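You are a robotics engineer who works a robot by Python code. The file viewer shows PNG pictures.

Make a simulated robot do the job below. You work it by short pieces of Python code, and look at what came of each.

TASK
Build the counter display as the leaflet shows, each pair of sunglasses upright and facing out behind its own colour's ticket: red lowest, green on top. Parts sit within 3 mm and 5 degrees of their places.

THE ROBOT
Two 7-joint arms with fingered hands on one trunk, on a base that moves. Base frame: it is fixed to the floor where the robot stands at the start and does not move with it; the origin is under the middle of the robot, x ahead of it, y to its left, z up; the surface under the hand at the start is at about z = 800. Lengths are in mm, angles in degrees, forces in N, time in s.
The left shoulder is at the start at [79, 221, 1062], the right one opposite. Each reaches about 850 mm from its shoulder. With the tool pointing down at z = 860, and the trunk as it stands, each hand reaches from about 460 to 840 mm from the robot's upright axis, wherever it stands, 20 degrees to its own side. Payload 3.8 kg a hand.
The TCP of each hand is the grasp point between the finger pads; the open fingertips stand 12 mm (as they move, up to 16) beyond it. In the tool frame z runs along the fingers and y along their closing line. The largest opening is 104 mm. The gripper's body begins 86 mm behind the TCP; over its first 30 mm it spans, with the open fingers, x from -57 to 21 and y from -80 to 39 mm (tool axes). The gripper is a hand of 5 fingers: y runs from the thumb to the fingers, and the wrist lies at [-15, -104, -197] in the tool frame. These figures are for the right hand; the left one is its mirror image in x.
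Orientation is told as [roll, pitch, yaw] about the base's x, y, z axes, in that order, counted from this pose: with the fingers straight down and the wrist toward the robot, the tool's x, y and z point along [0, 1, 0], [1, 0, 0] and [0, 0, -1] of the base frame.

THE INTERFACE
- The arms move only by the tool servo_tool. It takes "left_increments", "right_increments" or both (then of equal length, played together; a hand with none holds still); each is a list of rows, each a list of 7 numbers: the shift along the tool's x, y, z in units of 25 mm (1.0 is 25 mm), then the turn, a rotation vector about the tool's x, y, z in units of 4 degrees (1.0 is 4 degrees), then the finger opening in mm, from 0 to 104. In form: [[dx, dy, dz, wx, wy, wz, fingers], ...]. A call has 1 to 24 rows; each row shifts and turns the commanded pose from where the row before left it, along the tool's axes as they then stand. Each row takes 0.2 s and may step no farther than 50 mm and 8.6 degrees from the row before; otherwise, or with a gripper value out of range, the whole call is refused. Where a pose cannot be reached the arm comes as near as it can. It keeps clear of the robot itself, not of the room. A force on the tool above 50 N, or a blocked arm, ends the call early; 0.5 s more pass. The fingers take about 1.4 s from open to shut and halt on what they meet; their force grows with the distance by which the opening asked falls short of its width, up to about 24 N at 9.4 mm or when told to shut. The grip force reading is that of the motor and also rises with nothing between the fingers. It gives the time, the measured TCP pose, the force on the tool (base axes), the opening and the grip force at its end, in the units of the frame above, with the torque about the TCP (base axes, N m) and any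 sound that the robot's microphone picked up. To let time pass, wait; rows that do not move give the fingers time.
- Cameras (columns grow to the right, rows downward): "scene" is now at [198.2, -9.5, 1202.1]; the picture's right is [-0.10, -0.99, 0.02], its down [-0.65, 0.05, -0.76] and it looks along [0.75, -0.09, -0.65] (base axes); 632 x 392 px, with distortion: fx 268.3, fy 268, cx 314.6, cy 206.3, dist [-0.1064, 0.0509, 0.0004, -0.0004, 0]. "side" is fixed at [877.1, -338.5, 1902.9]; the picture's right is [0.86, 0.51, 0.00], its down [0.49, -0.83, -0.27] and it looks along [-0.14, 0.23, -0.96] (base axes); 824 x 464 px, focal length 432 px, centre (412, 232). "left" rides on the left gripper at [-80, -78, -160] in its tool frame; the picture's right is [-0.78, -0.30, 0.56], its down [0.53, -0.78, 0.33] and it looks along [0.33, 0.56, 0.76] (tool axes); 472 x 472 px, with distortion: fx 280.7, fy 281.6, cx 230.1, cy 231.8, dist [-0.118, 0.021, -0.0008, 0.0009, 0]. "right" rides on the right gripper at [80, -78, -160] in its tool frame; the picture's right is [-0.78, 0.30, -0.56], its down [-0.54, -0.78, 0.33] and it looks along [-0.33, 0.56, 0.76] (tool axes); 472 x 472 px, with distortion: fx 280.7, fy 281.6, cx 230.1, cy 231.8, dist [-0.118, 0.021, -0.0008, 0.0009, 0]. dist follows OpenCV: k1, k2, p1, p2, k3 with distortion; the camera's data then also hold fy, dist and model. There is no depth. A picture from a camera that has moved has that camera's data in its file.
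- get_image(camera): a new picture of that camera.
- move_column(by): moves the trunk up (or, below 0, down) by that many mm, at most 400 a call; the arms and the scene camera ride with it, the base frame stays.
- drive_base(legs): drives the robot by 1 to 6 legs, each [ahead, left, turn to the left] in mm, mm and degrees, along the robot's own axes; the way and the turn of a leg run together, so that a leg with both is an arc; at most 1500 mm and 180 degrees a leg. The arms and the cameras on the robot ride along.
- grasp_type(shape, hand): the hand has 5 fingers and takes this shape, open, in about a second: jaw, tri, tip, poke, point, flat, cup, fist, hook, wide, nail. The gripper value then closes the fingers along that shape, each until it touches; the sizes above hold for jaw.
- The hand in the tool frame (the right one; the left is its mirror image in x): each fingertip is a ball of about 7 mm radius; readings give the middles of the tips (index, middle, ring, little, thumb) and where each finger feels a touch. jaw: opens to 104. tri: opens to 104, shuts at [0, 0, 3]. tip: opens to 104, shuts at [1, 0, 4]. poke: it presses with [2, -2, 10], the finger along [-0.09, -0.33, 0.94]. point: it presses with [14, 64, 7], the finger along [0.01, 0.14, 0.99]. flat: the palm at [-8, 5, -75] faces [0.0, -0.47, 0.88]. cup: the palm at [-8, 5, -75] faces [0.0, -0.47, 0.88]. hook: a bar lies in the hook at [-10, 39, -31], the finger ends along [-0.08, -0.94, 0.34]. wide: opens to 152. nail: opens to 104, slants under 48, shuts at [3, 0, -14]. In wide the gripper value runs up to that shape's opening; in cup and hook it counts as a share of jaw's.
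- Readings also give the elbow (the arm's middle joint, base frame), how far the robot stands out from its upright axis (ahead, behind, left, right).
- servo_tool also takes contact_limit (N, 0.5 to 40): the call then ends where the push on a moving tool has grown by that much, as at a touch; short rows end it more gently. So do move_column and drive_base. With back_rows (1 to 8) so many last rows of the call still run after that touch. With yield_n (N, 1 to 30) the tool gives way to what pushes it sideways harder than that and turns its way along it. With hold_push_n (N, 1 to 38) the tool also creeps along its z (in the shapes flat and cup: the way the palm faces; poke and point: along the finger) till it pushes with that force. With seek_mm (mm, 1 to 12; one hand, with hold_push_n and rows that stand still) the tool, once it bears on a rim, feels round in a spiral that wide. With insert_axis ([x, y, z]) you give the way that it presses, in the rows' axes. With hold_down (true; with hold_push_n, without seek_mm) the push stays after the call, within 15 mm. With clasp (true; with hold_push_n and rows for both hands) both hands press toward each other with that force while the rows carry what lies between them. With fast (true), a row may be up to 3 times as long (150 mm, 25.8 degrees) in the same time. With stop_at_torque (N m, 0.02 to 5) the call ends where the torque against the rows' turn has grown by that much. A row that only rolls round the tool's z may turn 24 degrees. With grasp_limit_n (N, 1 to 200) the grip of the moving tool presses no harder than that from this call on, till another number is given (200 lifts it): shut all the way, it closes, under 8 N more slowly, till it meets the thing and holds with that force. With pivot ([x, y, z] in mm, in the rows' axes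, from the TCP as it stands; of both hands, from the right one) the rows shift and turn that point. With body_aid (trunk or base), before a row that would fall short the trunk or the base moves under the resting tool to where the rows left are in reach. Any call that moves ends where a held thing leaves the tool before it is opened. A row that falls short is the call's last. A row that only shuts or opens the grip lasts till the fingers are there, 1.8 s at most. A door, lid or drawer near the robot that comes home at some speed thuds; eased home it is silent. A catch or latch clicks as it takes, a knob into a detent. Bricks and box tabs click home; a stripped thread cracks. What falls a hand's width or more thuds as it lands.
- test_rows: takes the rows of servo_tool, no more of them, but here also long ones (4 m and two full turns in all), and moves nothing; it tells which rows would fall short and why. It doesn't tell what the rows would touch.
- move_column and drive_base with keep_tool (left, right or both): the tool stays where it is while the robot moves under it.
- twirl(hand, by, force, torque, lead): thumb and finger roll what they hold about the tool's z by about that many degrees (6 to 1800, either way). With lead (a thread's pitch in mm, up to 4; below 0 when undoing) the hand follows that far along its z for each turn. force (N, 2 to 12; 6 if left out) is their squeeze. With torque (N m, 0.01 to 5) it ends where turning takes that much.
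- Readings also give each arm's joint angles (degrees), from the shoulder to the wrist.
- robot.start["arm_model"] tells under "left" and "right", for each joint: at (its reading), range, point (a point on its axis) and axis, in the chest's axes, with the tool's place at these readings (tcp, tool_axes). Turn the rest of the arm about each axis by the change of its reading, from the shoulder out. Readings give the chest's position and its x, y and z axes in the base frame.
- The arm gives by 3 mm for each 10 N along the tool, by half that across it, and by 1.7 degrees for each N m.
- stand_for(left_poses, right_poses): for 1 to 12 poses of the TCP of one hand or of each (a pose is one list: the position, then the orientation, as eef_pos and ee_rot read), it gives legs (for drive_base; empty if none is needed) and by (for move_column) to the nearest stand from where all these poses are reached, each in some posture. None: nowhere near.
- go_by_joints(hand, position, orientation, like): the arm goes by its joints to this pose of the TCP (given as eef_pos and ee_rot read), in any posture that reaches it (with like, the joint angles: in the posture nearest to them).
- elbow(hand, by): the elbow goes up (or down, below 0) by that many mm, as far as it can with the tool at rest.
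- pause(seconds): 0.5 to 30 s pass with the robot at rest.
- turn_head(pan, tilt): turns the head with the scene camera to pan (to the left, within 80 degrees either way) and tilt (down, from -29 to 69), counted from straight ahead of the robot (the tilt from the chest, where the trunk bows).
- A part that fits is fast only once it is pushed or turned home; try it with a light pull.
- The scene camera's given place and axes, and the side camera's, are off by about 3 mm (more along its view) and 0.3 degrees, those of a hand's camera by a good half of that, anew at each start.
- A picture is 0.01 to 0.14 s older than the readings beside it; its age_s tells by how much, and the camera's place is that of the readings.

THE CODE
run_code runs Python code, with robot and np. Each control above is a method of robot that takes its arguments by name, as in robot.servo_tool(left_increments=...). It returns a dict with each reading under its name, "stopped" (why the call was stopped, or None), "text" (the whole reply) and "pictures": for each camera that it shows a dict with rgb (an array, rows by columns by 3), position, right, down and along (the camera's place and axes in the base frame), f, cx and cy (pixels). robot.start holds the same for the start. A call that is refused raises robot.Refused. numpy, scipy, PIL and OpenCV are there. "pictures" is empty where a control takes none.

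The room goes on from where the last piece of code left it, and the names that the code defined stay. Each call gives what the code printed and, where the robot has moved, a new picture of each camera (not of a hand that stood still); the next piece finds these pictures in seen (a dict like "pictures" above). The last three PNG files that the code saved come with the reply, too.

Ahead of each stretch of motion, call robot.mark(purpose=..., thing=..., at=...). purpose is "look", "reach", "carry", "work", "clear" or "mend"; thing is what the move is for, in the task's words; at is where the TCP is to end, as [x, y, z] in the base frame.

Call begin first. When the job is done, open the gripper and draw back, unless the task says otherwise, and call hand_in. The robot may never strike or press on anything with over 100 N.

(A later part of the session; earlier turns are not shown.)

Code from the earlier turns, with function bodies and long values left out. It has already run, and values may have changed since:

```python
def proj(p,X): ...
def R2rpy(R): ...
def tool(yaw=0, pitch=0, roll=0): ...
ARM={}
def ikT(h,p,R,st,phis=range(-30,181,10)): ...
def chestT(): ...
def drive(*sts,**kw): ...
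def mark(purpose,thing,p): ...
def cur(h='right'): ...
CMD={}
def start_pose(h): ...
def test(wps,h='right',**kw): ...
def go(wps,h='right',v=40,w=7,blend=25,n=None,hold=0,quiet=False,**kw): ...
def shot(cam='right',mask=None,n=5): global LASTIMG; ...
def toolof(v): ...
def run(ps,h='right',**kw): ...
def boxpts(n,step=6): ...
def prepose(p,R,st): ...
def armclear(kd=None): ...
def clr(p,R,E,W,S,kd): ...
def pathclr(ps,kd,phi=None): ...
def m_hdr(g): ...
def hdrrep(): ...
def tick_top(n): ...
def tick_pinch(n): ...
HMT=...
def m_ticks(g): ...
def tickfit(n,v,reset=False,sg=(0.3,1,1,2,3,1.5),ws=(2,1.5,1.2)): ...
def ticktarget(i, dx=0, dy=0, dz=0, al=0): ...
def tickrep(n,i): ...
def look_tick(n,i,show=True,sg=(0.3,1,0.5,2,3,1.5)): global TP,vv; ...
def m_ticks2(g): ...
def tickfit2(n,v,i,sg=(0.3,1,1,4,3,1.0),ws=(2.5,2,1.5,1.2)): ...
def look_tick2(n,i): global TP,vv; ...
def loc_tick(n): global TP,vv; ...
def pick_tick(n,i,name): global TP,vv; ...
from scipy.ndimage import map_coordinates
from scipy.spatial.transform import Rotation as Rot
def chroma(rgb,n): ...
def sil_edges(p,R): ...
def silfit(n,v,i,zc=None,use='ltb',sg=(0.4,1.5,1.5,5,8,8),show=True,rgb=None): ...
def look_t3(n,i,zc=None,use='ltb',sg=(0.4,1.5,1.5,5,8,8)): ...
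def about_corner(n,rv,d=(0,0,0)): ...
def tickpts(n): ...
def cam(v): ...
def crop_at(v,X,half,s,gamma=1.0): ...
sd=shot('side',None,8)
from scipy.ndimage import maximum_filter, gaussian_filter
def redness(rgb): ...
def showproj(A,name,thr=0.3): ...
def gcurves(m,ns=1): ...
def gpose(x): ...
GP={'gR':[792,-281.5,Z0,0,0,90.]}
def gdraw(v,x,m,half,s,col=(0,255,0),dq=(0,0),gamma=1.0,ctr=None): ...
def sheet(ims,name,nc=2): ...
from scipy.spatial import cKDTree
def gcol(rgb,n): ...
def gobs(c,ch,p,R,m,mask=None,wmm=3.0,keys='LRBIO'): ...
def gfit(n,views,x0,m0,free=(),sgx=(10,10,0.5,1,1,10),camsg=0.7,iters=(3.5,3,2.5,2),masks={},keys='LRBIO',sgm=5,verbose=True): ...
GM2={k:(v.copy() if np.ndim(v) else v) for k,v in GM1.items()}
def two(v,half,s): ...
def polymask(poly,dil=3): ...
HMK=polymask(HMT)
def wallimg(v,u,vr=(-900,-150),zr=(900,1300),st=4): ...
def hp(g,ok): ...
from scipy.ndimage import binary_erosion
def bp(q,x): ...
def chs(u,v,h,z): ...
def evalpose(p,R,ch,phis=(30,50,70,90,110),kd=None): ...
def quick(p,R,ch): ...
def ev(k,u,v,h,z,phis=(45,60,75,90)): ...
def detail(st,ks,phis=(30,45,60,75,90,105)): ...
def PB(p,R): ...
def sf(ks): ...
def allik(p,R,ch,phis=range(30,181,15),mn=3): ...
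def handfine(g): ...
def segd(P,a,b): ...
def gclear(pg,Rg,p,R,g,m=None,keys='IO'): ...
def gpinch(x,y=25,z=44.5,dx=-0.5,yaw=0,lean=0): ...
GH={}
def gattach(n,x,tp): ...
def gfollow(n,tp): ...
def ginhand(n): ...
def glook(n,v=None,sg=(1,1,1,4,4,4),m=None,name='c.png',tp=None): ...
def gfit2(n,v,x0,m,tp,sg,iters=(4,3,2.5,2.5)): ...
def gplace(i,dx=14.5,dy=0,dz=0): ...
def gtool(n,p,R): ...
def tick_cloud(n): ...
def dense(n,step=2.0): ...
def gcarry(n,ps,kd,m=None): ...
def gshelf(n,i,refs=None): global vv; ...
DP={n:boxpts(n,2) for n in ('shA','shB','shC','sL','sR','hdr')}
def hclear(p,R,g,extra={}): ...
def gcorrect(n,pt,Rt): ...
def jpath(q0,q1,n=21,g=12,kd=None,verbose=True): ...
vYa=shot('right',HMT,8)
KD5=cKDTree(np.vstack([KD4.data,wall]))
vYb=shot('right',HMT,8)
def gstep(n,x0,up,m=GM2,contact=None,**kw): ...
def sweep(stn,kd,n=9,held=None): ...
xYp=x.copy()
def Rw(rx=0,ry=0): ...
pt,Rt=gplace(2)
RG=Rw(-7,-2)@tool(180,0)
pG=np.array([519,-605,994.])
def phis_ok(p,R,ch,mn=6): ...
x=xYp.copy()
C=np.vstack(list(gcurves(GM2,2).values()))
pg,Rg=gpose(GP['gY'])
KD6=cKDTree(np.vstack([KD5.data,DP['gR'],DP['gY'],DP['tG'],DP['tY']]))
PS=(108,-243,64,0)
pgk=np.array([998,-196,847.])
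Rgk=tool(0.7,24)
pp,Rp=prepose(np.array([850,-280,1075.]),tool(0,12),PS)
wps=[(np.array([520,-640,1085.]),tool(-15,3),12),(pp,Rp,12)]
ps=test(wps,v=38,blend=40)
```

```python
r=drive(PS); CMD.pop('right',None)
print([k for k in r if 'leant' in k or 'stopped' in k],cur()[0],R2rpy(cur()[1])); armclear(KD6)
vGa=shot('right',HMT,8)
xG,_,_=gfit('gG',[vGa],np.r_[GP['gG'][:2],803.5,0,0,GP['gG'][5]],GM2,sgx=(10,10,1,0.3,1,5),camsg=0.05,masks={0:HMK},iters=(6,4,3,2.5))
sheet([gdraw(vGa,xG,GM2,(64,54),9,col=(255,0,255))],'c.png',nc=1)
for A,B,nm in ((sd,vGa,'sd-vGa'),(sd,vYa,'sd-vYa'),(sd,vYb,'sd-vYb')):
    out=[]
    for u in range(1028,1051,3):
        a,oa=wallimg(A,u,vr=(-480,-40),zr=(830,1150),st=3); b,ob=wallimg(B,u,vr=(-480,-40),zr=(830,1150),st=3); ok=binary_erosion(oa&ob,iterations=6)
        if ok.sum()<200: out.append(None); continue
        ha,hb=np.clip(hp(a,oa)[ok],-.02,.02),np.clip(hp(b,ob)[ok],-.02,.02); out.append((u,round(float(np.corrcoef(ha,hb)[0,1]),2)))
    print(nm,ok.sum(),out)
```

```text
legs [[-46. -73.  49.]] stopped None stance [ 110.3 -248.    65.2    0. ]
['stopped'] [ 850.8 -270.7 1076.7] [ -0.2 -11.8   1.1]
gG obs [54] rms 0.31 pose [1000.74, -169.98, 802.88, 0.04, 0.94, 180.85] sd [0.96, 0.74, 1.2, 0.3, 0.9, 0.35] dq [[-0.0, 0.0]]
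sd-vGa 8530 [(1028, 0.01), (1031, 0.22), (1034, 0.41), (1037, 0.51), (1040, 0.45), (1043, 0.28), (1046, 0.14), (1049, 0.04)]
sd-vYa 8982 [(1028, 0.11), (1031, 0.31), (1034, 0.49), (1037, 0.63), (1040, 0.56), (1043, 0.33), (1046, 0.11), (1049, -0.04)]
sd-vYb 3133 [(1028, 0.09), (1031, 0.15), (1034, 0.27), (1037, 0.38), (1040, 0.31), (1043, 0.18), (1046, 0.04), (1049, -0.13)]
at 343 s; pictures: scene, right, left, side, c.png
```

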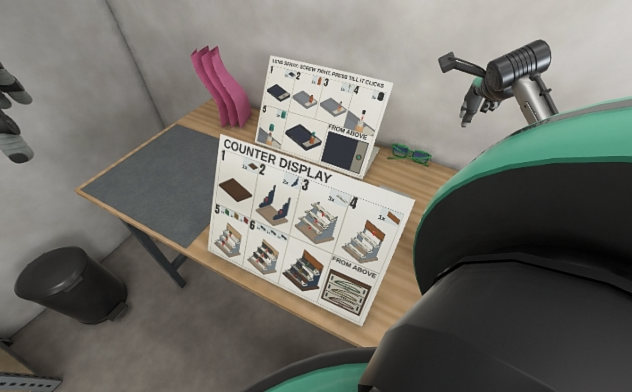

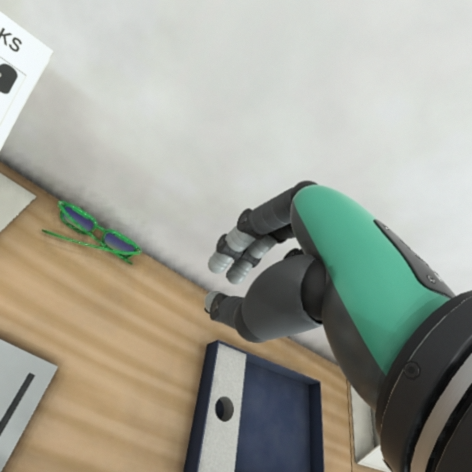

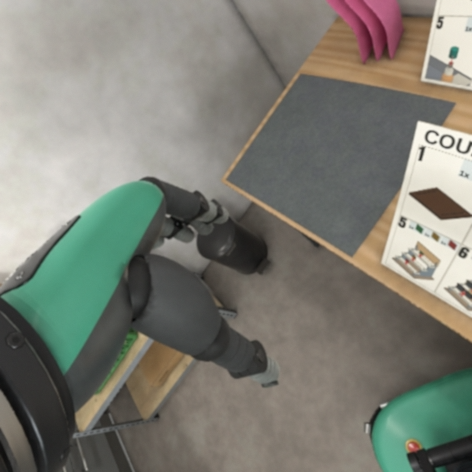

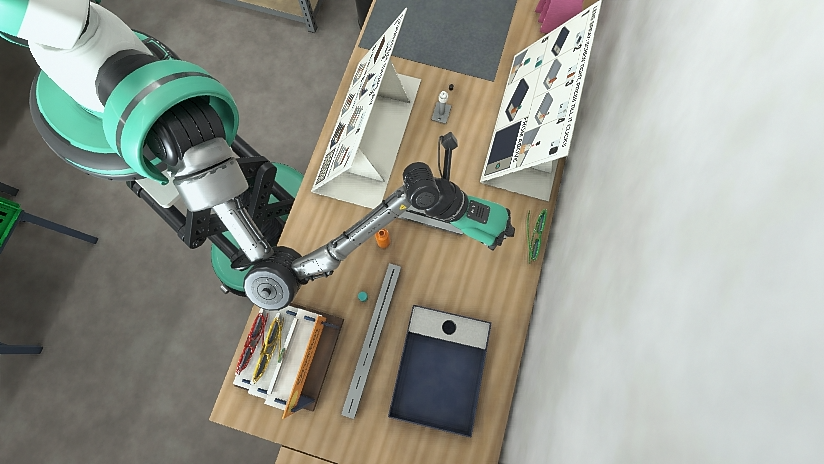

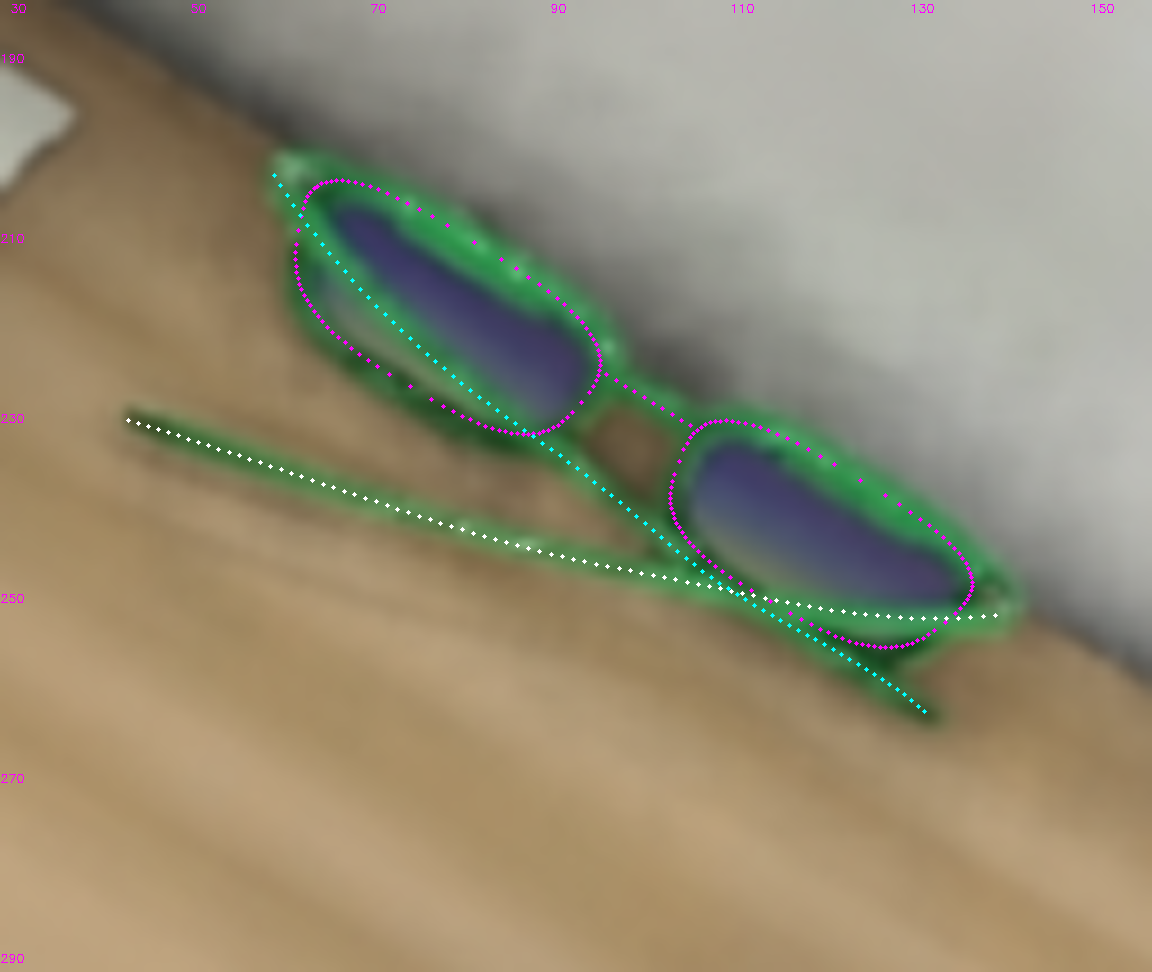

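```python
GP['gG']=xG
def gpinch2(x,y=25,z=40,dx=0.5,lean=22):
    pg,Rg=gpose([x[0],x[1],x[2],0,0,x[5]]); R=Rg@tool(180,lean)
    c=pg+Rg@np.array([dx,y,z]); return c-R@np.array([0,0,3.6]),R
def wallclr(p,R,g,uw=1037.5): return round(min(uw-max((p+R@a)[0],(p+R@b)[0])-r for a,b,r in handfine(g)),1)
pg,Rg=gpose(np.r_[xG[:3],0,0,xG[5]])
for lean in (18,21,24):
  for y in (24,26):
    for z in (39.5,41):
      p,R=gpinch2(xG,y,z,0.5,lean)
      print(lean,y,z,p.round(1),R2rpy(R),'wall',wallclr(p,R,9),{k:float(v) for k,v in gclear(pg,Rg,p,R,9,keys='IOL').items()},'min on way down',{k:min(float(gclear(pg,Rg,p+[0,0,h],R,9,keys=k)[k]) for h in range(0,20,2)) for k in 'L'})
```

```text
18 24 39.5 [ 999.5 -194.   845.8] [  0.  -18.    0.9] wall 0.4 {'I': 5.2, 'O': 1.0, 'L': 1.0} min on way down {'L': 1.0}
18 24 41 [ 999.5 -194.   847.3] [  0.  -18.    0.9] wall 0.4 {'I': 6.7, 'O': 2.0, 'L': 1.0} min on way down {'L': 1.0}
18 26 39.5 [ 999.5 -196.   845.8] [  0.  -18.    0.9] wall 0.4 {'I': 5.8, 'O': 0.3, 'L': 1.2} min on way down {'L': 1.0}
18 26 41 [ 999.5 -196.   847.3] [  0.  -18.    0.9] wall 0.4 {'I': 7.2, 'O': 1.3, 'L': 1.0} min on way down {'L': 1.0}
21 24 39.5 [ 999.3 -194.   845.7] [ -0.  -21.    0.9] wall 2.7 {'I': 4.7, 'O': 0.4, 'L': 0.8} min on way down {'L': 0.8}
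21 24 41 [ 999.3 -194.   847.2] [ -0.  -21.    0.9] wall 2.7 {'I': 6.2, 'O': 1.5, 'L': 0.8} min on way down {'L': 0.8}
21 26 39.5 [ 999.3 -196.   845.7] [ -0.  -21.    0.9] wall 2.7 {'I': 5.3, 'O': -0.2, 'L': 0.9} min on way down {'L': 0.8}
21 26 41 [ 999.3 -196.   847.2] [ -0.  -21.    0.9] wall 2.7 {'I': 6.7, 'O': 0.8, 'L': 0.8} min on way down {'L': 0.8}
24 24 39.5 [ 999.1 -194.   845.7] [  0.  -24.    0.9] wall 5.0 {'I': 4.3, 'O': -0.2, 'L': 0.5} min on way down {'L': 0.5}
24 24 41 [ 999.1 -194.   847.2] [  0.  -24.    0.9] wall 5.0 {'I': 5.7, 'O': 0.9, 'L': 0.6} min on way down {'L': 0.6}
24 26 39.5 [ 999.2 -196.   845.7] [  0.  -24.    0.9] wall 5.0 {'I': 4.8, 'O': -0.8, 'L': 0.6} min on way down {'L': 0.5}
24 26 41 [ 999.2 -196.   847.2] [  0.  -24.    0.9] wall 5.0 {'I': 6.2, 'O': 0.3, 'L': 0.5} min on way down {'L': 0.5}
at 343 s; pictures: none, as the robot has not moved
```

```python
GPK=dict(y=24,z=41.2,dx=0.5,lean=24)
pp,Rp=gpinch2(xG,**GPK)
wps=[(pp+[-45,-22,115],Rp,12),(pp+[-8,0,32],Rp,12)]
ps=test(wps+[(pp,Rp,12)],v=34,blend=35); pathclr(ps,KD6)
mark('reach','green sunglasses',pp)
r=go(wps,v=32,blend=35); armclear(KD6)
def gstep2(x0,up,du=0):
    v=shot('right',HMT,8)
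    x,_,dq=gfit('gG',[v],x0,GM2,sgx=(10,10,0.7,0.3,0.5,0.7),camsg=0.05,masks={0:HMK},iters=(5,4,3,2.5))
    tp=toolof(v); d=gpinch2(x,**GPK)[0]+np.array([du,0,up])-tp[0]; print('d',d.round(1),'rpy',R2rpy(tp[1]))
    sheet([gdraw(v,x,GM2,(80,60),8,col=(255,0,255))],'c.png',nc=1)
    return x,d,v
xG2,d,v=gstep2(xG,0)
```

```text
10 rows: every row is in reach
hand,arm,margin [(139, 65, 5), (123, 58, 10), (103, 51, 17), (84, 48, 5), (65, 50, 21), (49, 57, 40), (35, 71, 58), (22, 90, 57), (16, 79, 49), (13, 70, 45)]
t 345.3 stop None | p [ 991.9 -195.6  879.8] rpy [  0.2 -23.9   0.8] F [-0.1  0.   0.8] T [0.05, -0.04, 0.0] gap 9.7 gf 0.0 q [7, 46, 15, 59, -7, -37, 60] E [ 531. -371. 1080.]
   > right joints allow a turn about the tool's z of: [60.0, -30.0]
   > stops so far: 1
gG obs [71] rms 0.69 pose [1000.22, -171.78, 801.73, 0.55, -1.23, 180.42] sd [0.62, 0.27, 0.7, 0.44, 0.31, 0.43] dq [[-0.0, 0.0]]
d [  6.4   0.5 -33.8] rpy [  0.2 -24.    0.8]
at 345 s; pictures: scene, right, side, c.png
```

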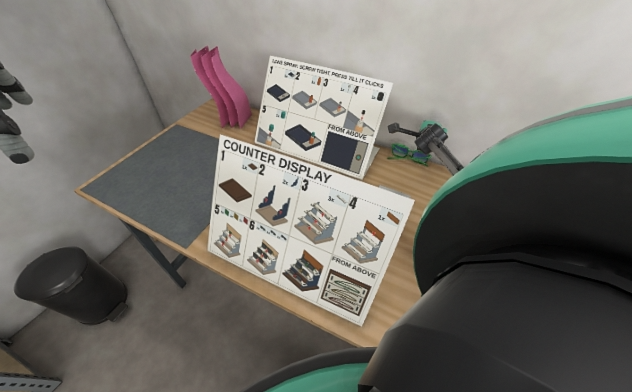

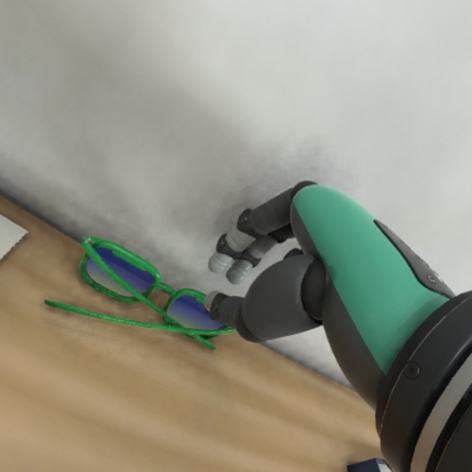

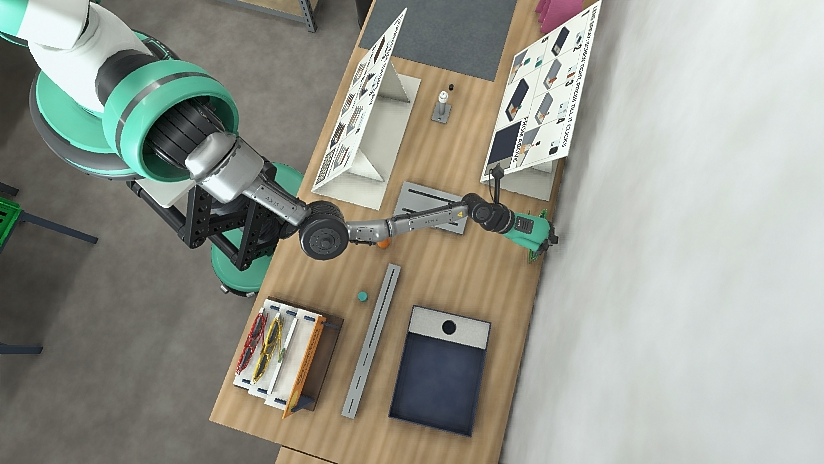

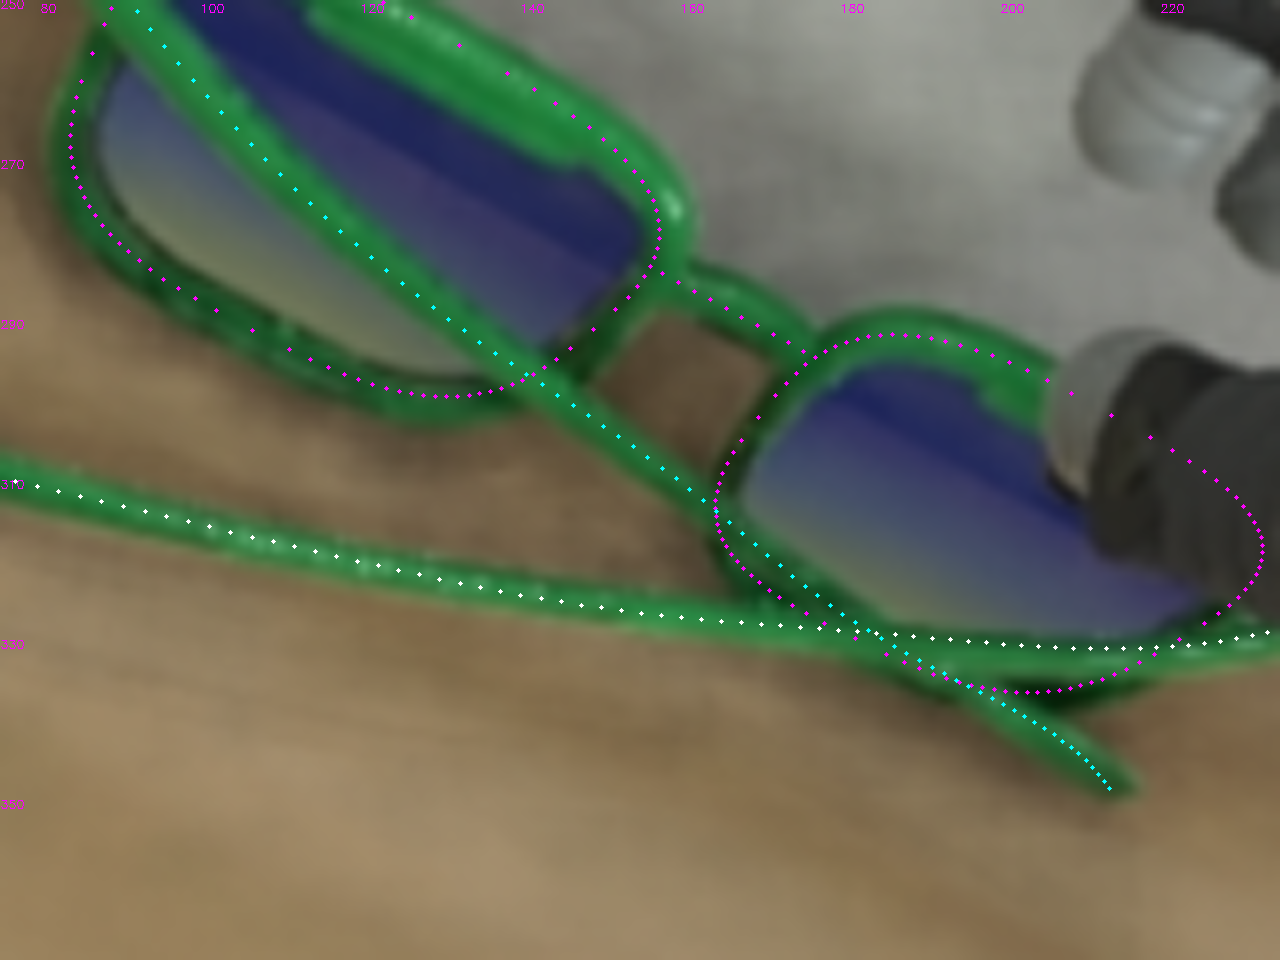

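```python
vGb=v
xg,GMG,dq=gfit('gG',[vGa,vYa,vGb,vYb,sd],np.r_[xG2[:2],803,0,0,xG2[5]],GM2,free=('yc','zc','a','b','n','tp','hx','hz','ix','iz','ox','oz'),sgx=(10,10,0.3,0.2,0.3,3),camsg=0.8,masks={0:HMK,2:HMK,3:HMK},iters=(4,3.5,3,2.5),sgm=1.5)
print({k:np.round(vv_,1).tolist() for k,vv_ in GMG.items()})
xG2,_,_=gfit('gG',[vGb],xg,GMG,sgx=(10,10,0.7,0.3,0.5,0.7),camsg=0.05,masks={0:HMK},iters=(4,3,2.5))
sheet([gdraw(vGb,xG2,GMG,(110,70),7,col=(255,0,255))],'c.png',nc=1)
pg,Rg=gpose(np.r_[xG2[:3],0,0,xG2[5]]); p,R=gpinch2(xG2,**GPK); print(p,toolof(vGb)[0],wallclr(p,R,10),gclear(pg,Rg,p,R,10,m=GMG,keys='IOL'))
```

```text
gG obs [54, 33, 69, 38, 18] rms 0.23 pose [1000.3, -172.56, 803.02, 0.05, -0.02, 180.86] sd [0.66, 0.64, 0.3, 0.2, 0.29, 0.24] dq [[-0.2, -0.2], [0.2, 0.7], [-0.1, -0.0], [0.3, 0.1], [0.1, -0.1]]
{'yc': 36.3, 'zc': 22.3, 'a': 27.3, 'b': 23.8, 'n': 3.8, 'tl': -0.0, 'wr': 0.1, 'tp': 0.2, 'zb': 35.1, 'hy': 68.0, 'hx': 4.7, 'hz': 40.3, 'ix': [12.4, 14.1, 14.1, 14.0, 11.8, 4.4], 'iz': [35.6, 31.0, 26.2, 21.1, 14.4, 1.4], 'iy': 70.0, 'ox': [17.0, 23.5, 29.2, 34.6, 34.5, 32.8], 'oz': [36.3, 31.8, 26.6, 22.8, 13.0, 1.0], 'oy': -68.0}
gG obs [69] rms 0.24 pose [1000.29, -172.48, 802.94, 0.11, -0.06, 180.82] sd [0.39, 0.22, 0.47, 0.25, 0.22, 0.24] dq [[-0.0, 0.0]]
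[ 998.7 -196.5  847.4] [ 992.  -196.3  880. ] 5.2 {'I': np.float64(5.3), 'O': np.float64(0.4), 'L': np.float64(1.1)}
at 345 s; pictures: c.png
```

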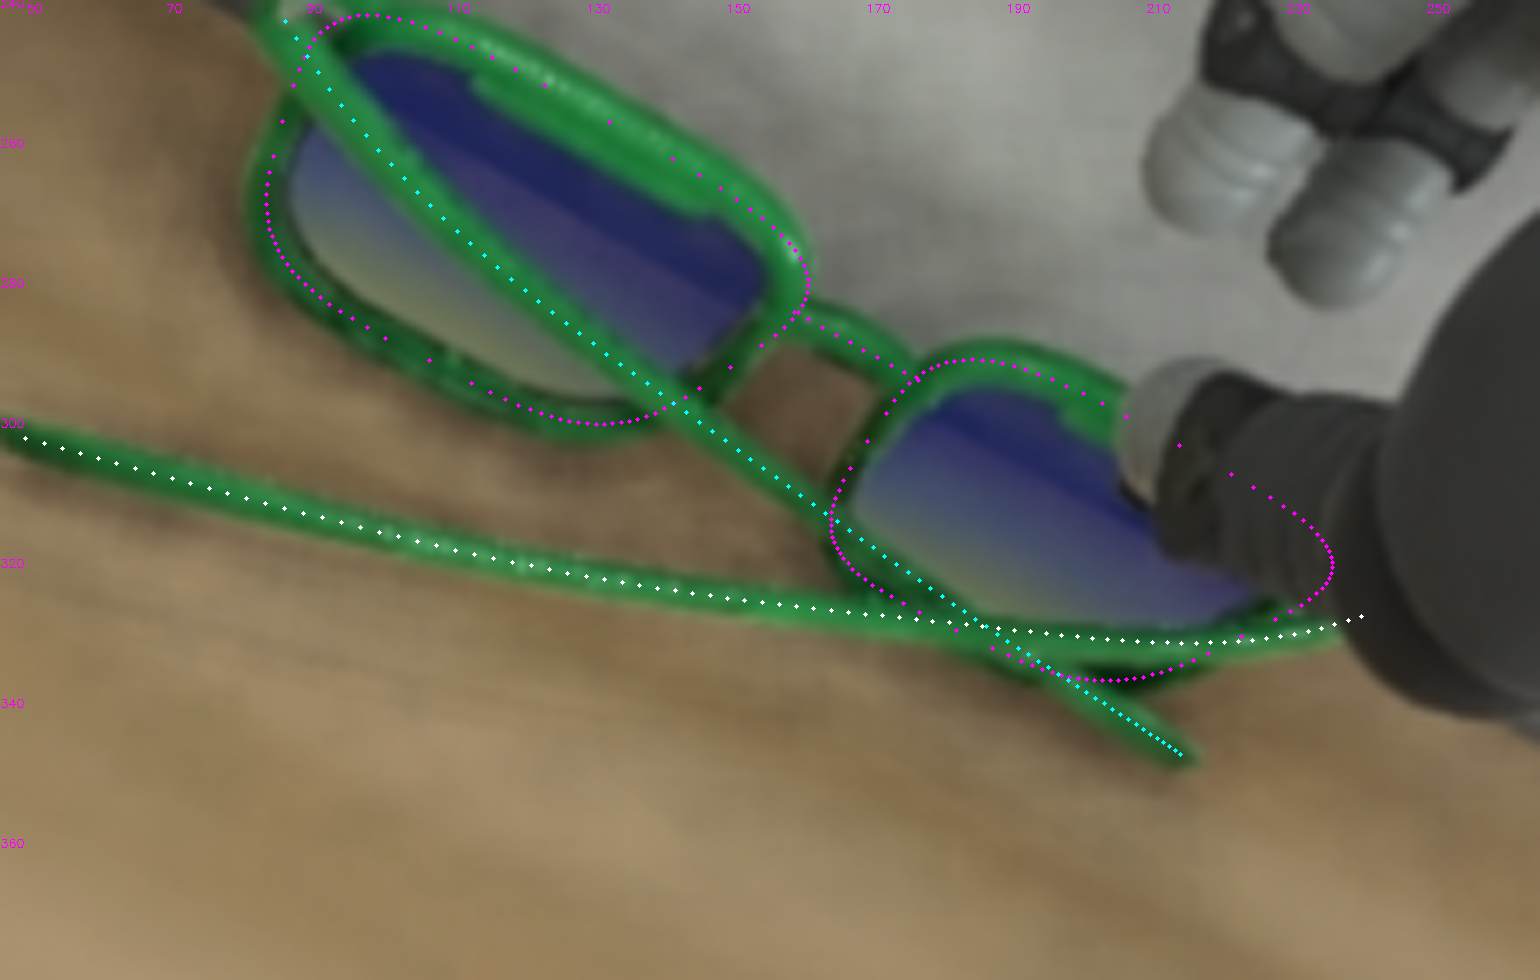

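```python
GPK=dict(y=24,z=40,dx=0.3,lean=24)
def gstep2(x0,up,du=0):
    v=shot('right',HMT,8)
    x,_,dq=gfit('gG',[v],x0,GMG,sgx=(10,10,0.7,0.3,0.5,0.7),camsg=0.05,masks={0:HMK},iters=(4,3,2.5))
    tp=toolof(v); d=gpinch2(x,**GPK)[0]+np.array([du,0,up])-tp[0]; print('d',d.round(1),'rpy',R2rpy(tp[1]))
    sheet([gdraw(v,x,GMG,(100,65),7,col=(255,0,255))],'c.png',nc=1)
    return x,d,v
p0,R0=start_pose('right'); d=gpinch2(xG2,**GPK)[0]+[-0.5,0,24]-toolof(vGb)[0]
r=go([(p0+d,R0,12)],v=5,contact_limit=3)
xG3,d,v=gstep2(xG2,0)
if np.linalg.norm(d[:2])<2.5 and r['stopped'] is None:
    p0,R0=start_pose('right'); d[:2]*=0.7
    r=go([(p0+[d[0],d[1],-4],R0,12),(p0+d,R0,12)],v=5,blend=2,contact_limit=2.5)
    xG4,d,v=gstep2(xG3,0)
```

```text
t 347.3 stop None | p [ 999.4 -193.4  869.3] rpy [  0.3 -24.    0.8] F [ 0.3  0.1 -0.4] T [-0.03, -0.0, -0.04] gap 9.7 gf 0.1 q [10, 46, 14, 54, -9, -34, 60] E [ 538. -359. 1080.]
   > right joints allow a turn about the tool's z of: [50.0, -30.0]
   > stops so far: 1
gG obs [69] rms 0.25 pose [999.16, -171.82, 802.34, 0.18, -0.02, 180.81] sd [0.42, 0.21, 0.51, 0.26, 0.21, 0.24] dq [[-0.0, 0.0]]
d [  0.2  -1.6 -24.2] rpy [  0.3 -24.1   0.8]
t 348.9 stop None | p [ 998.1 -195.   845.9] rpy [  0.3 -23.9   0.7] F [-0.1  0.1  0.3] T [-0.0, -0.01, 0.0] gap 9.7 gf 0.1 q [14, 44, 13, 48, -13, -30, 63] E [ 536. -344. 1076.]
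   > right joints allow a turn about the tool's z of: [40.0, -30.0]
   > stops so far: 1
gG obs [68] rms 0.3 pose [998.93, -172.93, 802.18, 0.09, 0.43, 180.52] sd [0.42, 0.19, 0.42, 0.24, 0.22, 0.27] dq [[-0.0, -0.0]]
d [-0.2 -0.9 -0.2] rpy [  0.2 -23.9   0.7]
at 349 s; pictures: scene, right, side, c.png
```

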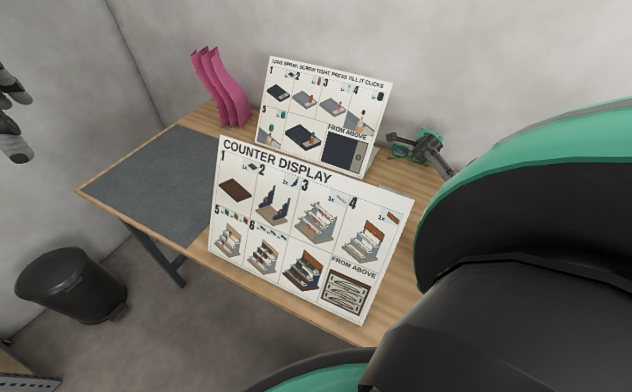

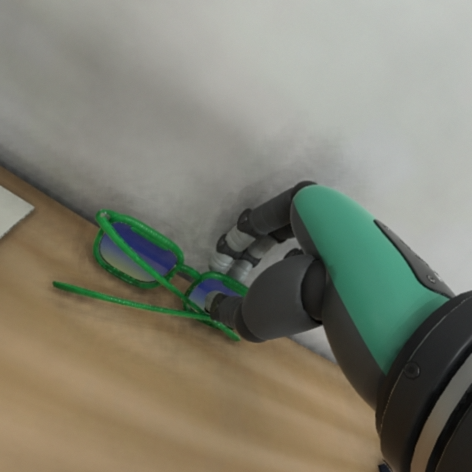

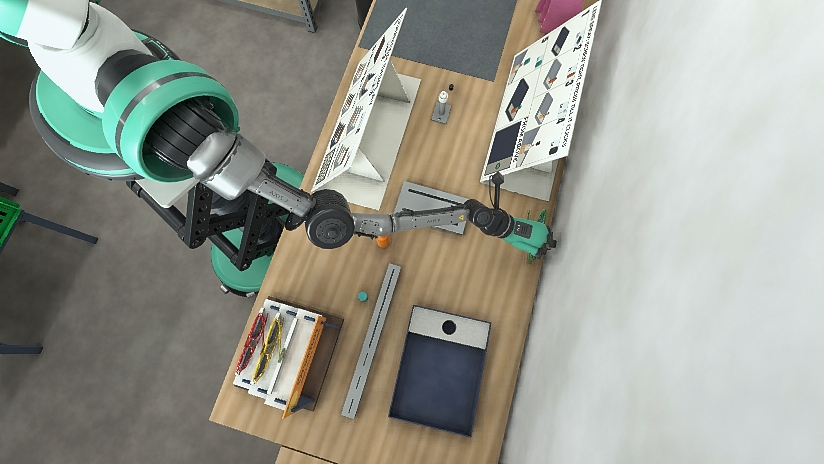

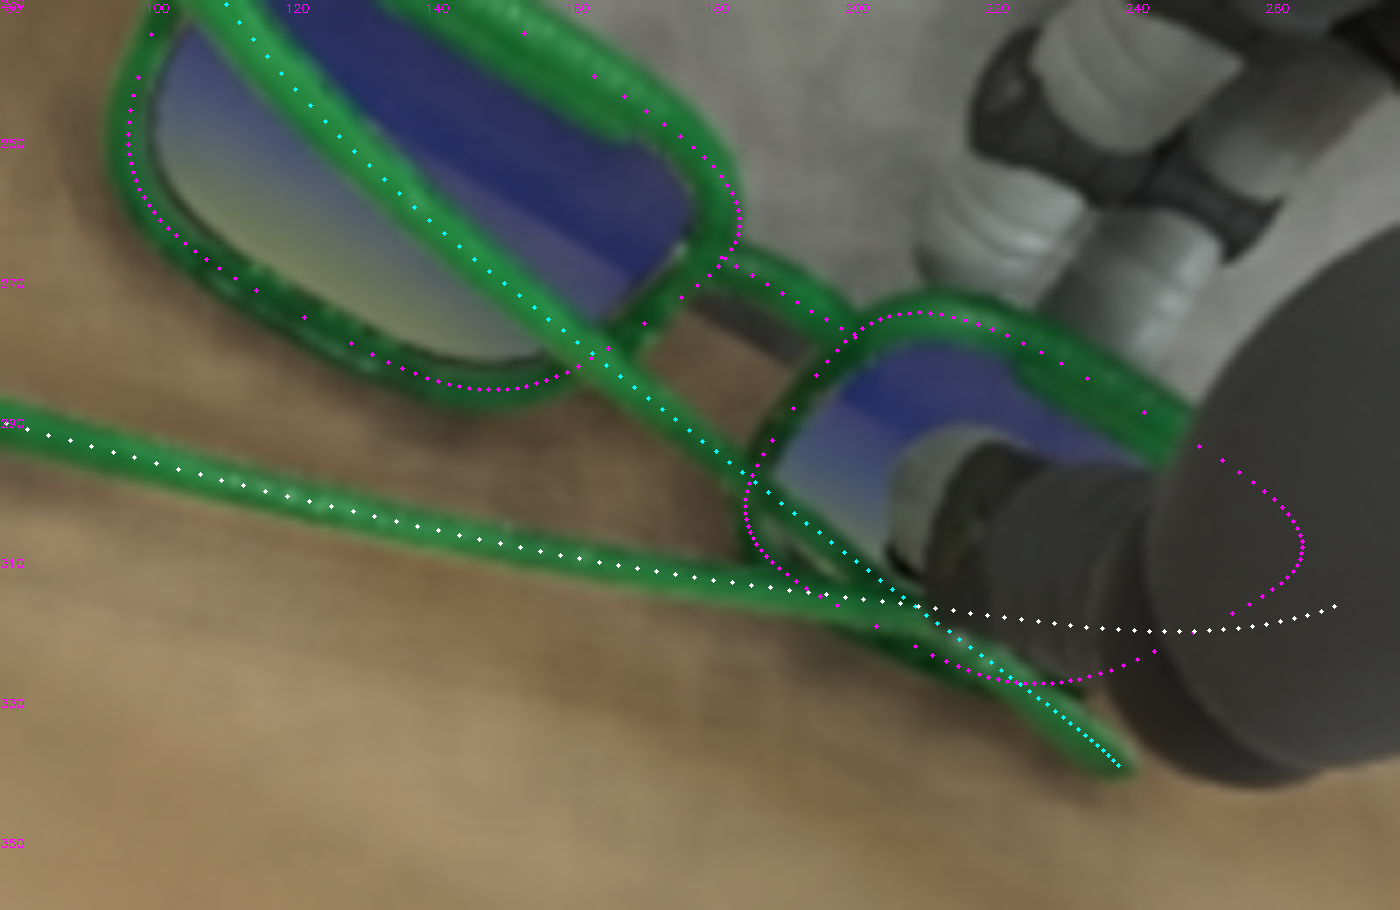

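```python
tp=toolof(v)
p0,R0=start_pose('right')
r=run([(p0+[0,0,-0.8],R0,0)]*4,grasp_limit_n=8)
print(r['right_fingertips'])
gattach('gG',xG4,tp)
x,v=glook('gG',m=GMG,sg=(1.5,1.5,1.5,4,12,5))
```

```text
t 350.4 stop None | p [ 998.3 -195.1  845.6] rpy [  0.2 -24.    0.7] F [-0.5 -0.1  0.5] T [-0.04, -0.03, -0.02] gap 0.6 gf 7.8 q [14, 44, 13, 47, -14, -30, 63] E [ 537. -345. 1077.]
   > right_mean force: [-0.12, -0.2, 0.27]
   > right_touch: [[7.9, 3.5, 1.4], [-9.8, 2.8, 2.2], -, -, [0.0, -1.4, 4.2]]
   > right joints allow a turn about the tool's z of: [40.0, -30.0]
   > stops so far: 1
[[8.9, 7.6, 3.4], [-8.4, 7.6, 3.9], [-24.6, -7.2, -61.7], [-36.2, -7.7, -67.3], [0.2, -5.6, 2.8]]
gG obs 65 ILOR rms 0.46 pose [1000.4, -172.4, 803.8, -2.4, 4.7, -177.9] sd [0.6, 0.2, 0.7, 0.4, 0.2, 0.4]
('tool in glasses', [0.1, 21.8, 42.5], 'rot', [-2.8, -19.2, -178.6])
at 350 s; pictures: scene, right, side, c.png
```

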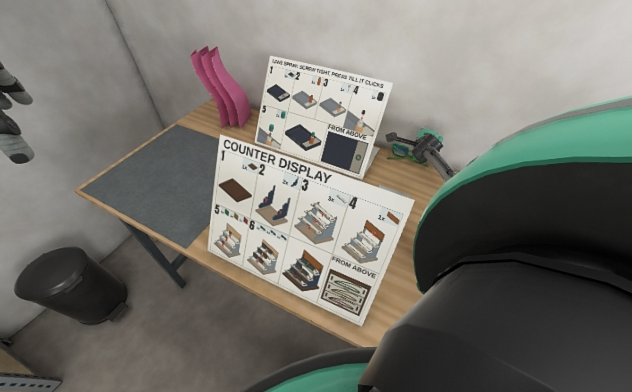

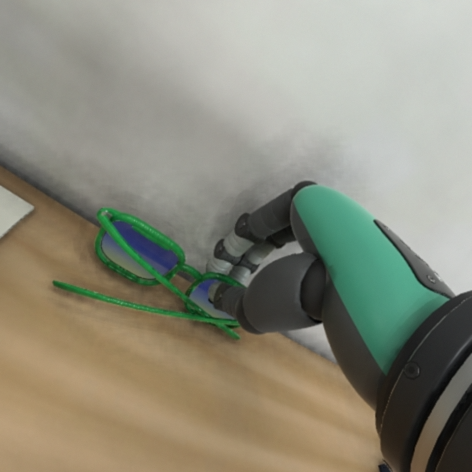

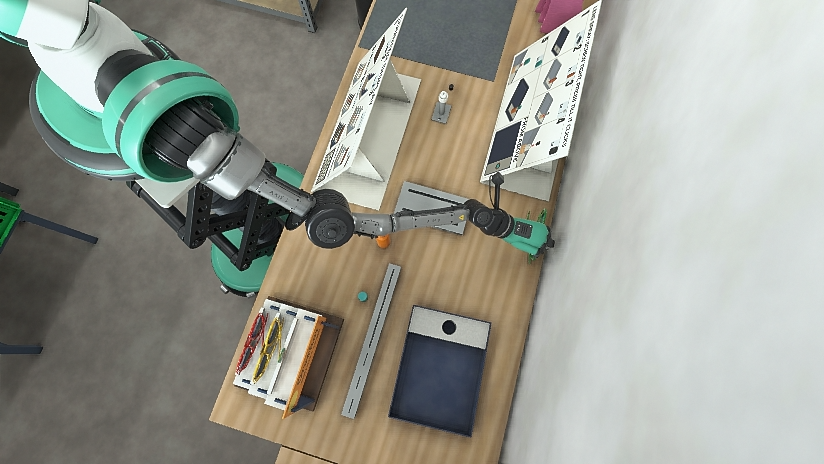

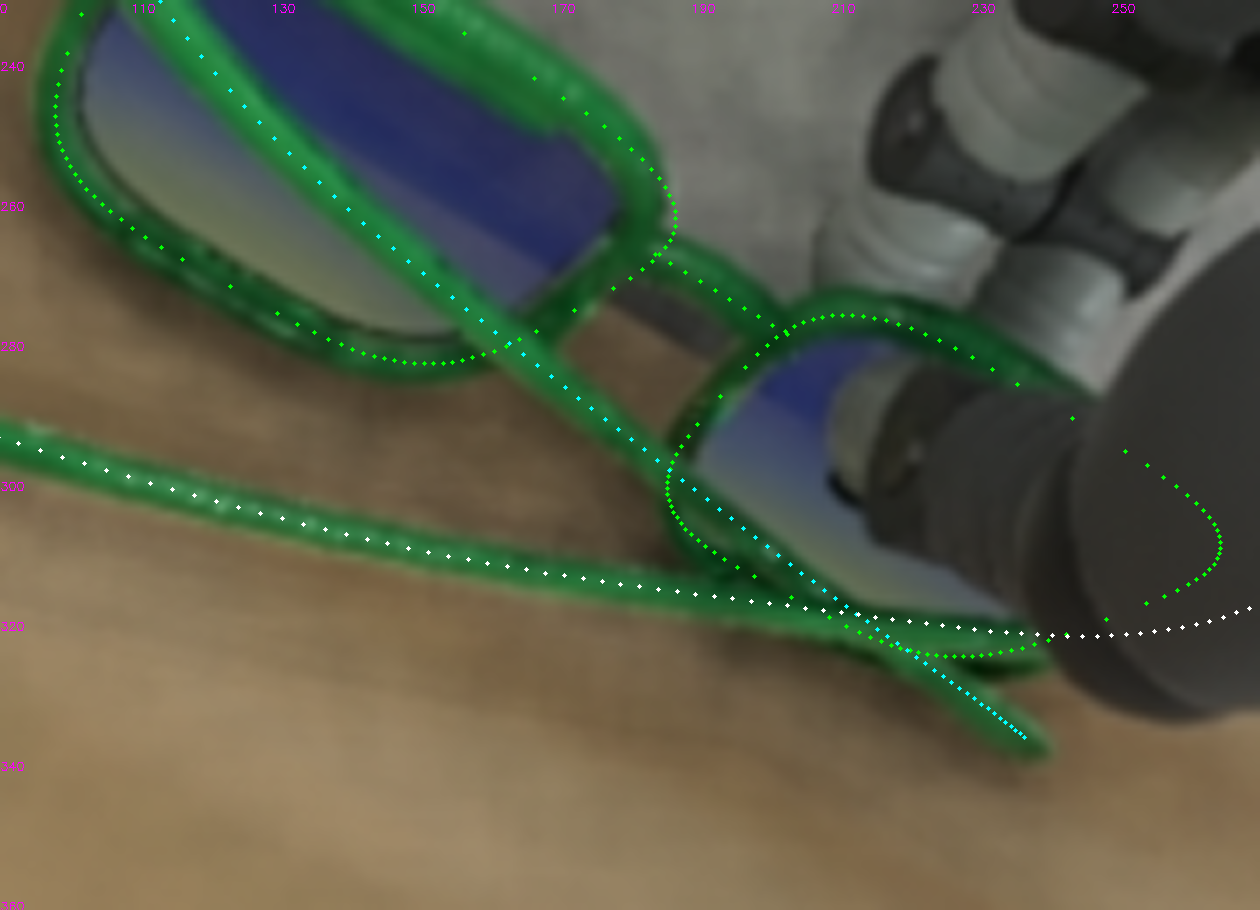

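```python
mark('carry','green sunglasses',np.array([640,-400,985.]))
p0,R0=start_pose('right')
wps=[(p0+[-7,0,14],tool(0.7,22),0),(p0+[-45,-5,50],tool(0.7,10),0)]
ps=test(wps,v=11,w=2.5,blend=6); print([wallclr(p,R,0) for p,R,g in ps])
r=go(wps,v=11,w=2.5,blend=6)
v=shot('right',HMT,8); tp=toolof(v)
a,b=GH['gG']; piv=b.T@(np.array([0,0,3.6])-a); best_=None
for pit in (0,6,12,18):
    b2=b@Rot.from_euler('y',pit,degrees=True).as_matrix(); GH['t']=(np.array([0,0,3.6])-b2@piv,b2)
    pg,Rg=gpose(gfollow('t',tp)); C=np.vstack(list(gcurves(GMG).values())); q=proj(v.c(),C@Rg.T+pg); ch=gcol(v.c()['rgb'],'gG')
    ok=~HMK[q[:,1].astype(int),q[:,0].astype(int)]; s=map_coordinates(gaussian_filter(ch,2),[q[ok,1],q[ok,0]],order=1).mean(); print(pit,round(s,2))
    if best_ is None or s>best_[0]: best_=(s,GH['t'])
GH['gG']=best_[1]
x,v=glook('gG',v=v,m=GMG,sg=(1.5,1.5,1.5,6,6,5))
```

```text
8 rows: every row is in reach
[np.float64(11.2), np.float64(14.6), np.float64(20.4), np.float64(26.6), np.float64(32.8), np.float64(39.1), np.float64(43.3), np.float64(45.2)]
t 352.4 stop None | p [ 954.4 -199.6  894.3] rpy [  0.3 -10.1   0.7] F [ 0.1 -0.  -1.2] T [-0.03, -0.02, 0.0] gap 1.7 gf 8.1 q [1, 52, 18, 68, 16, -52, 48] E [ 544. -398. 1100.]
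   > right_touch: [[8.1, 2.7, 1.4], [-8.9, 3.2, 2.8], -, -, [-0.9, -1.8, 2.4]]
   > right joints allow a turn about the tool's z of: [70.0, -70.0]
   > stops so far: 1
0 0.97
6 0.93
12 0.81
18 0.75
gG obs 59 ILOR rms 0.41 pose [948.0, -177.1, 855.0, -2.6, -6.2, -176.6] sd [0.6, 0.3, 0.8, 0.6, 0.2, 0.4]
('tool in glasses', [-0.5, 21.9, 41.3], 'rot', [-2.7, -16.3, -177.4])
at 352 s; pictures: scene, right, side, c.png
```

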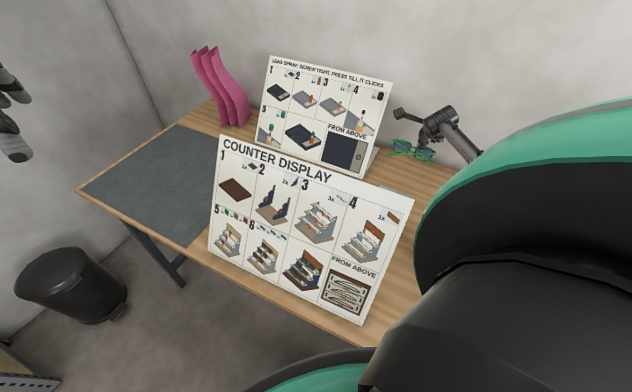

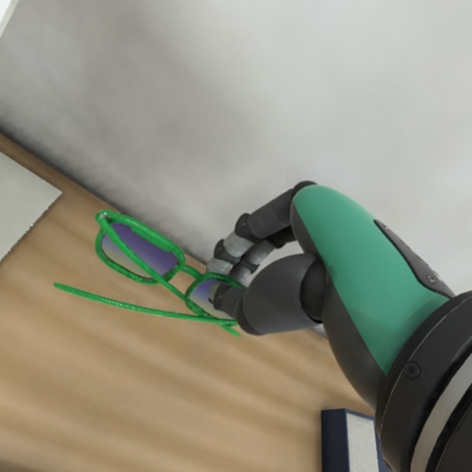

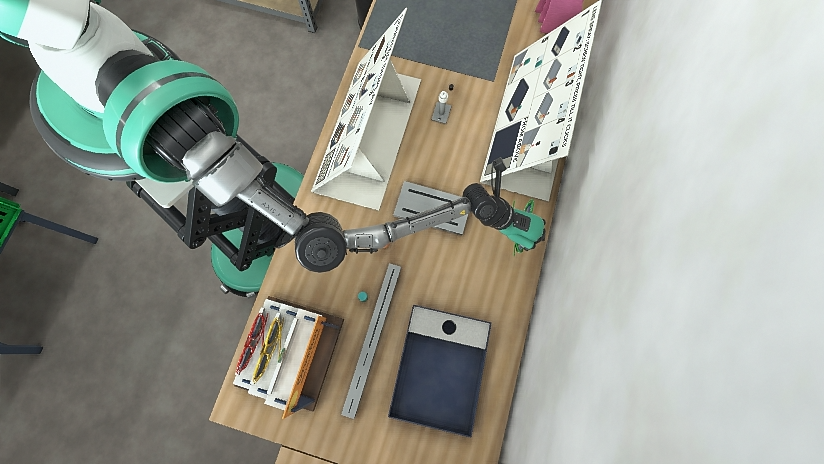

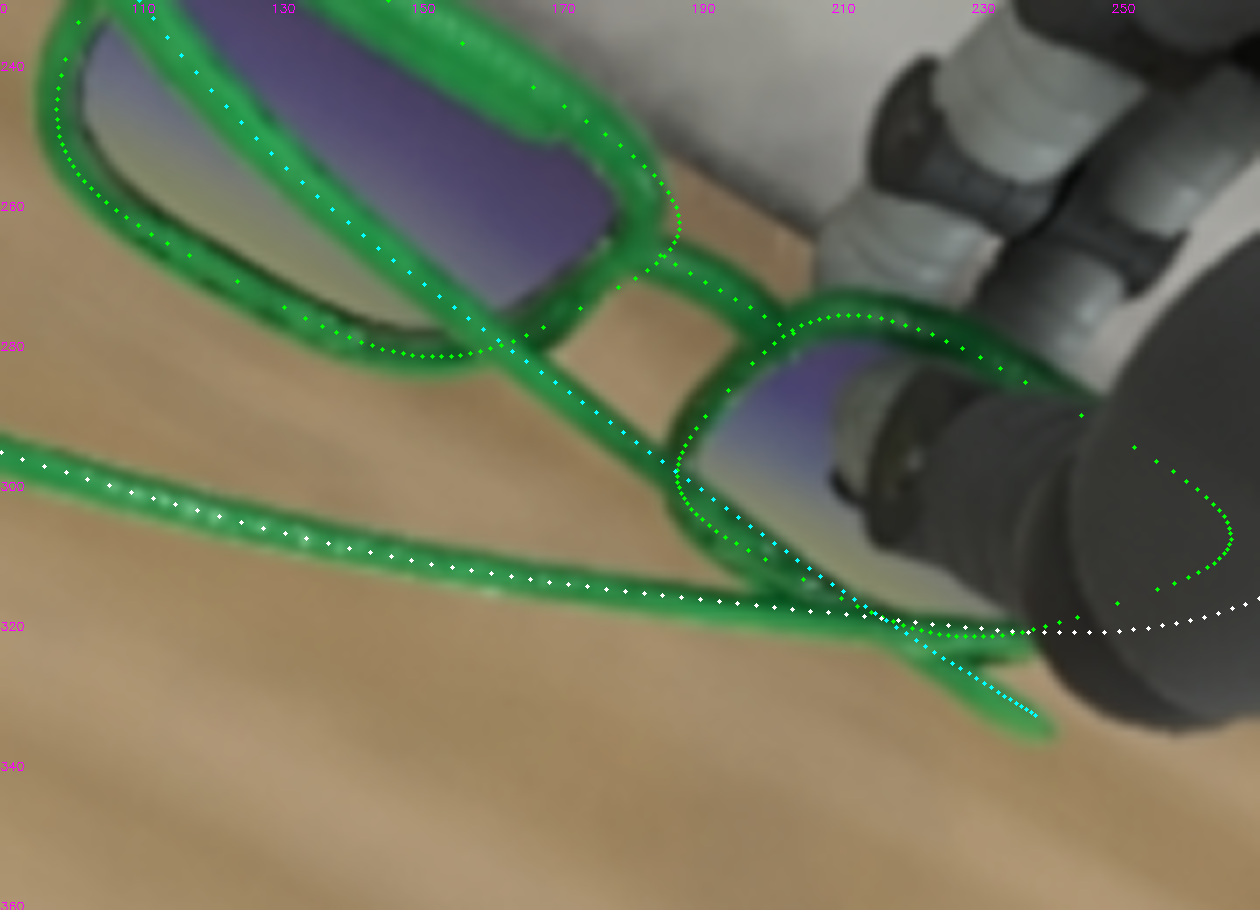

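```python
lim=np.array(robot.start['arm_model']['right']['range'])
def mA(p,R,ch,phis=(35,50,65,80)):
    S=ch[0]+ch[1]@ARM['right']['S']; o=[]
    for f,q,mg,E,W in ikT('right',np.array(p,float),R,ch,phis=list(phis)):
        if q[5]<0 and q[1]<88:
            m=min((np.array(q)-lim[:,0]).min(),(lim[:,1]-np.array(q)).min()); c=clr(np.array(p,float),R,E,W,S,KD6)
            o.append((f,int(m),int(c[0]),int(c[1]),np.round(q).astype(int).tolist()))
    return o
ch=chestT(); out=[]
for u in (730,770,810):
  for v_ in (-300,-335):
    for a in (-90,-75,-60,-45,-30):
        A=mA([u,v_,847],tool(a,16),ch); B=mA([u,v_,847],tool(a+180,0),ch)
        sa=[min(x[1],x[3]/1.5,x[2]) for x in A if x[0] in (35,50,65)]; sb=[min(x[1],x[3]/1.5,x[2]) for x in B if x[0] in (35,50,65)]
        if sa and sb: out.append((round(min(np.median(sa),np.median(sb))),u,v_,a,np.round(sa).tolist(),np.round(sb).tolist()))
out.sort(reverse=True)
for o in out[:12]: print(o)
_,u,v_,a=out[0][:4]
for ps_ in range(a,a+181,30): print(ps_,mA([u,v_,880],tool(ps_,0),ch,phis=(50,65)))
for n in ('hold1','hold2'): X=boxpts(n); print(n,X.min(0).round(),X.max(0).round())
```

```text
(15, 810, -300, -45, [25, 22, 21], [12, 15, 17])
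(14, 810, -335, -60, [17, 14, 14], [14, 18, 23])
(13, 770, -300, -45, [22, 18, 17], [7, 13, 19])
(12, 810, -300, -60, [14, 12, 11], [16, 20, 25])
(12, 730, -300, -45, [16.0, 15.0, 13.0], [5, 12, 20])
(11, 770, -335, -45, [26, 22, 20], [5, 11, 17])
(10, 770, -335, -60, [13, 10, 9], [11, 18, 24])
(10, 730, -300, -30, [21.0, 23.0, 25.0], [6, 13])
(10, 730, -335, -45, [23, 19, 17], [3, 10, 18])
(8, 730, -335, -30, [26, 26, 21], [4, 11])
(7, 770, -300, -30, [34.0, 32.0, 30.0], [2, 7, 12])
(7, 770, -300, -60, [10, 7, 7], [13, 20, 27])
-45 [(50, 20, 104, 52, [-20, 41, 32, 96, 8, -94, 87]), (65, 23, 104, 44, [-28, 51, 29, 96, 20, -92, 97])]
-15 [(50, 37, 106, 68, [-28, 35, 42, 103, 14, -75, 58]), (65, 27, 106, 60, [-39, 44, 40, 103, 21, -72, 69])]
15 [(50, 33, 111, 68, [-32, 31, 49, 101, 33, -60, 20]), (65, 22, 111, 63, [-43, 40, 47, 101, 38, -54, 31])]
45 [(50, 34, 111, 50, [-31, 34, 54, 92, 61, -60, -24]), (65, 23, 111, 52, [-43, 41, 51, 92, 69, -51, -19])]
75 [(50, 39, 103, 45, [-26, 42, 53, 77, 79, -73, -62]), (65, 28, 103, 52, [-37, 48, 50, 77, 91, -64, -61])]
105 [(50, 25, 103, 51, [-15, 52, 45, 57, 85, -89, -93]), (65, 32, 103, 58, [-24, 58, 39, 57, 98, -83, -93])]
135 [(50, 11, 100, 108, [10, 60, 23, 35, 79, -104, -125]), (65, 15, 100, 110, [7, 65, 11, 35, 93, -100, -124])]
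hold1 [ 622. -223.  802.] [ 812. -122.  815.]
hold2 [ 651. -728.  802.] [ 684. -350.  817.]
at 352 s; pictures: none, as the robot has not moved
```

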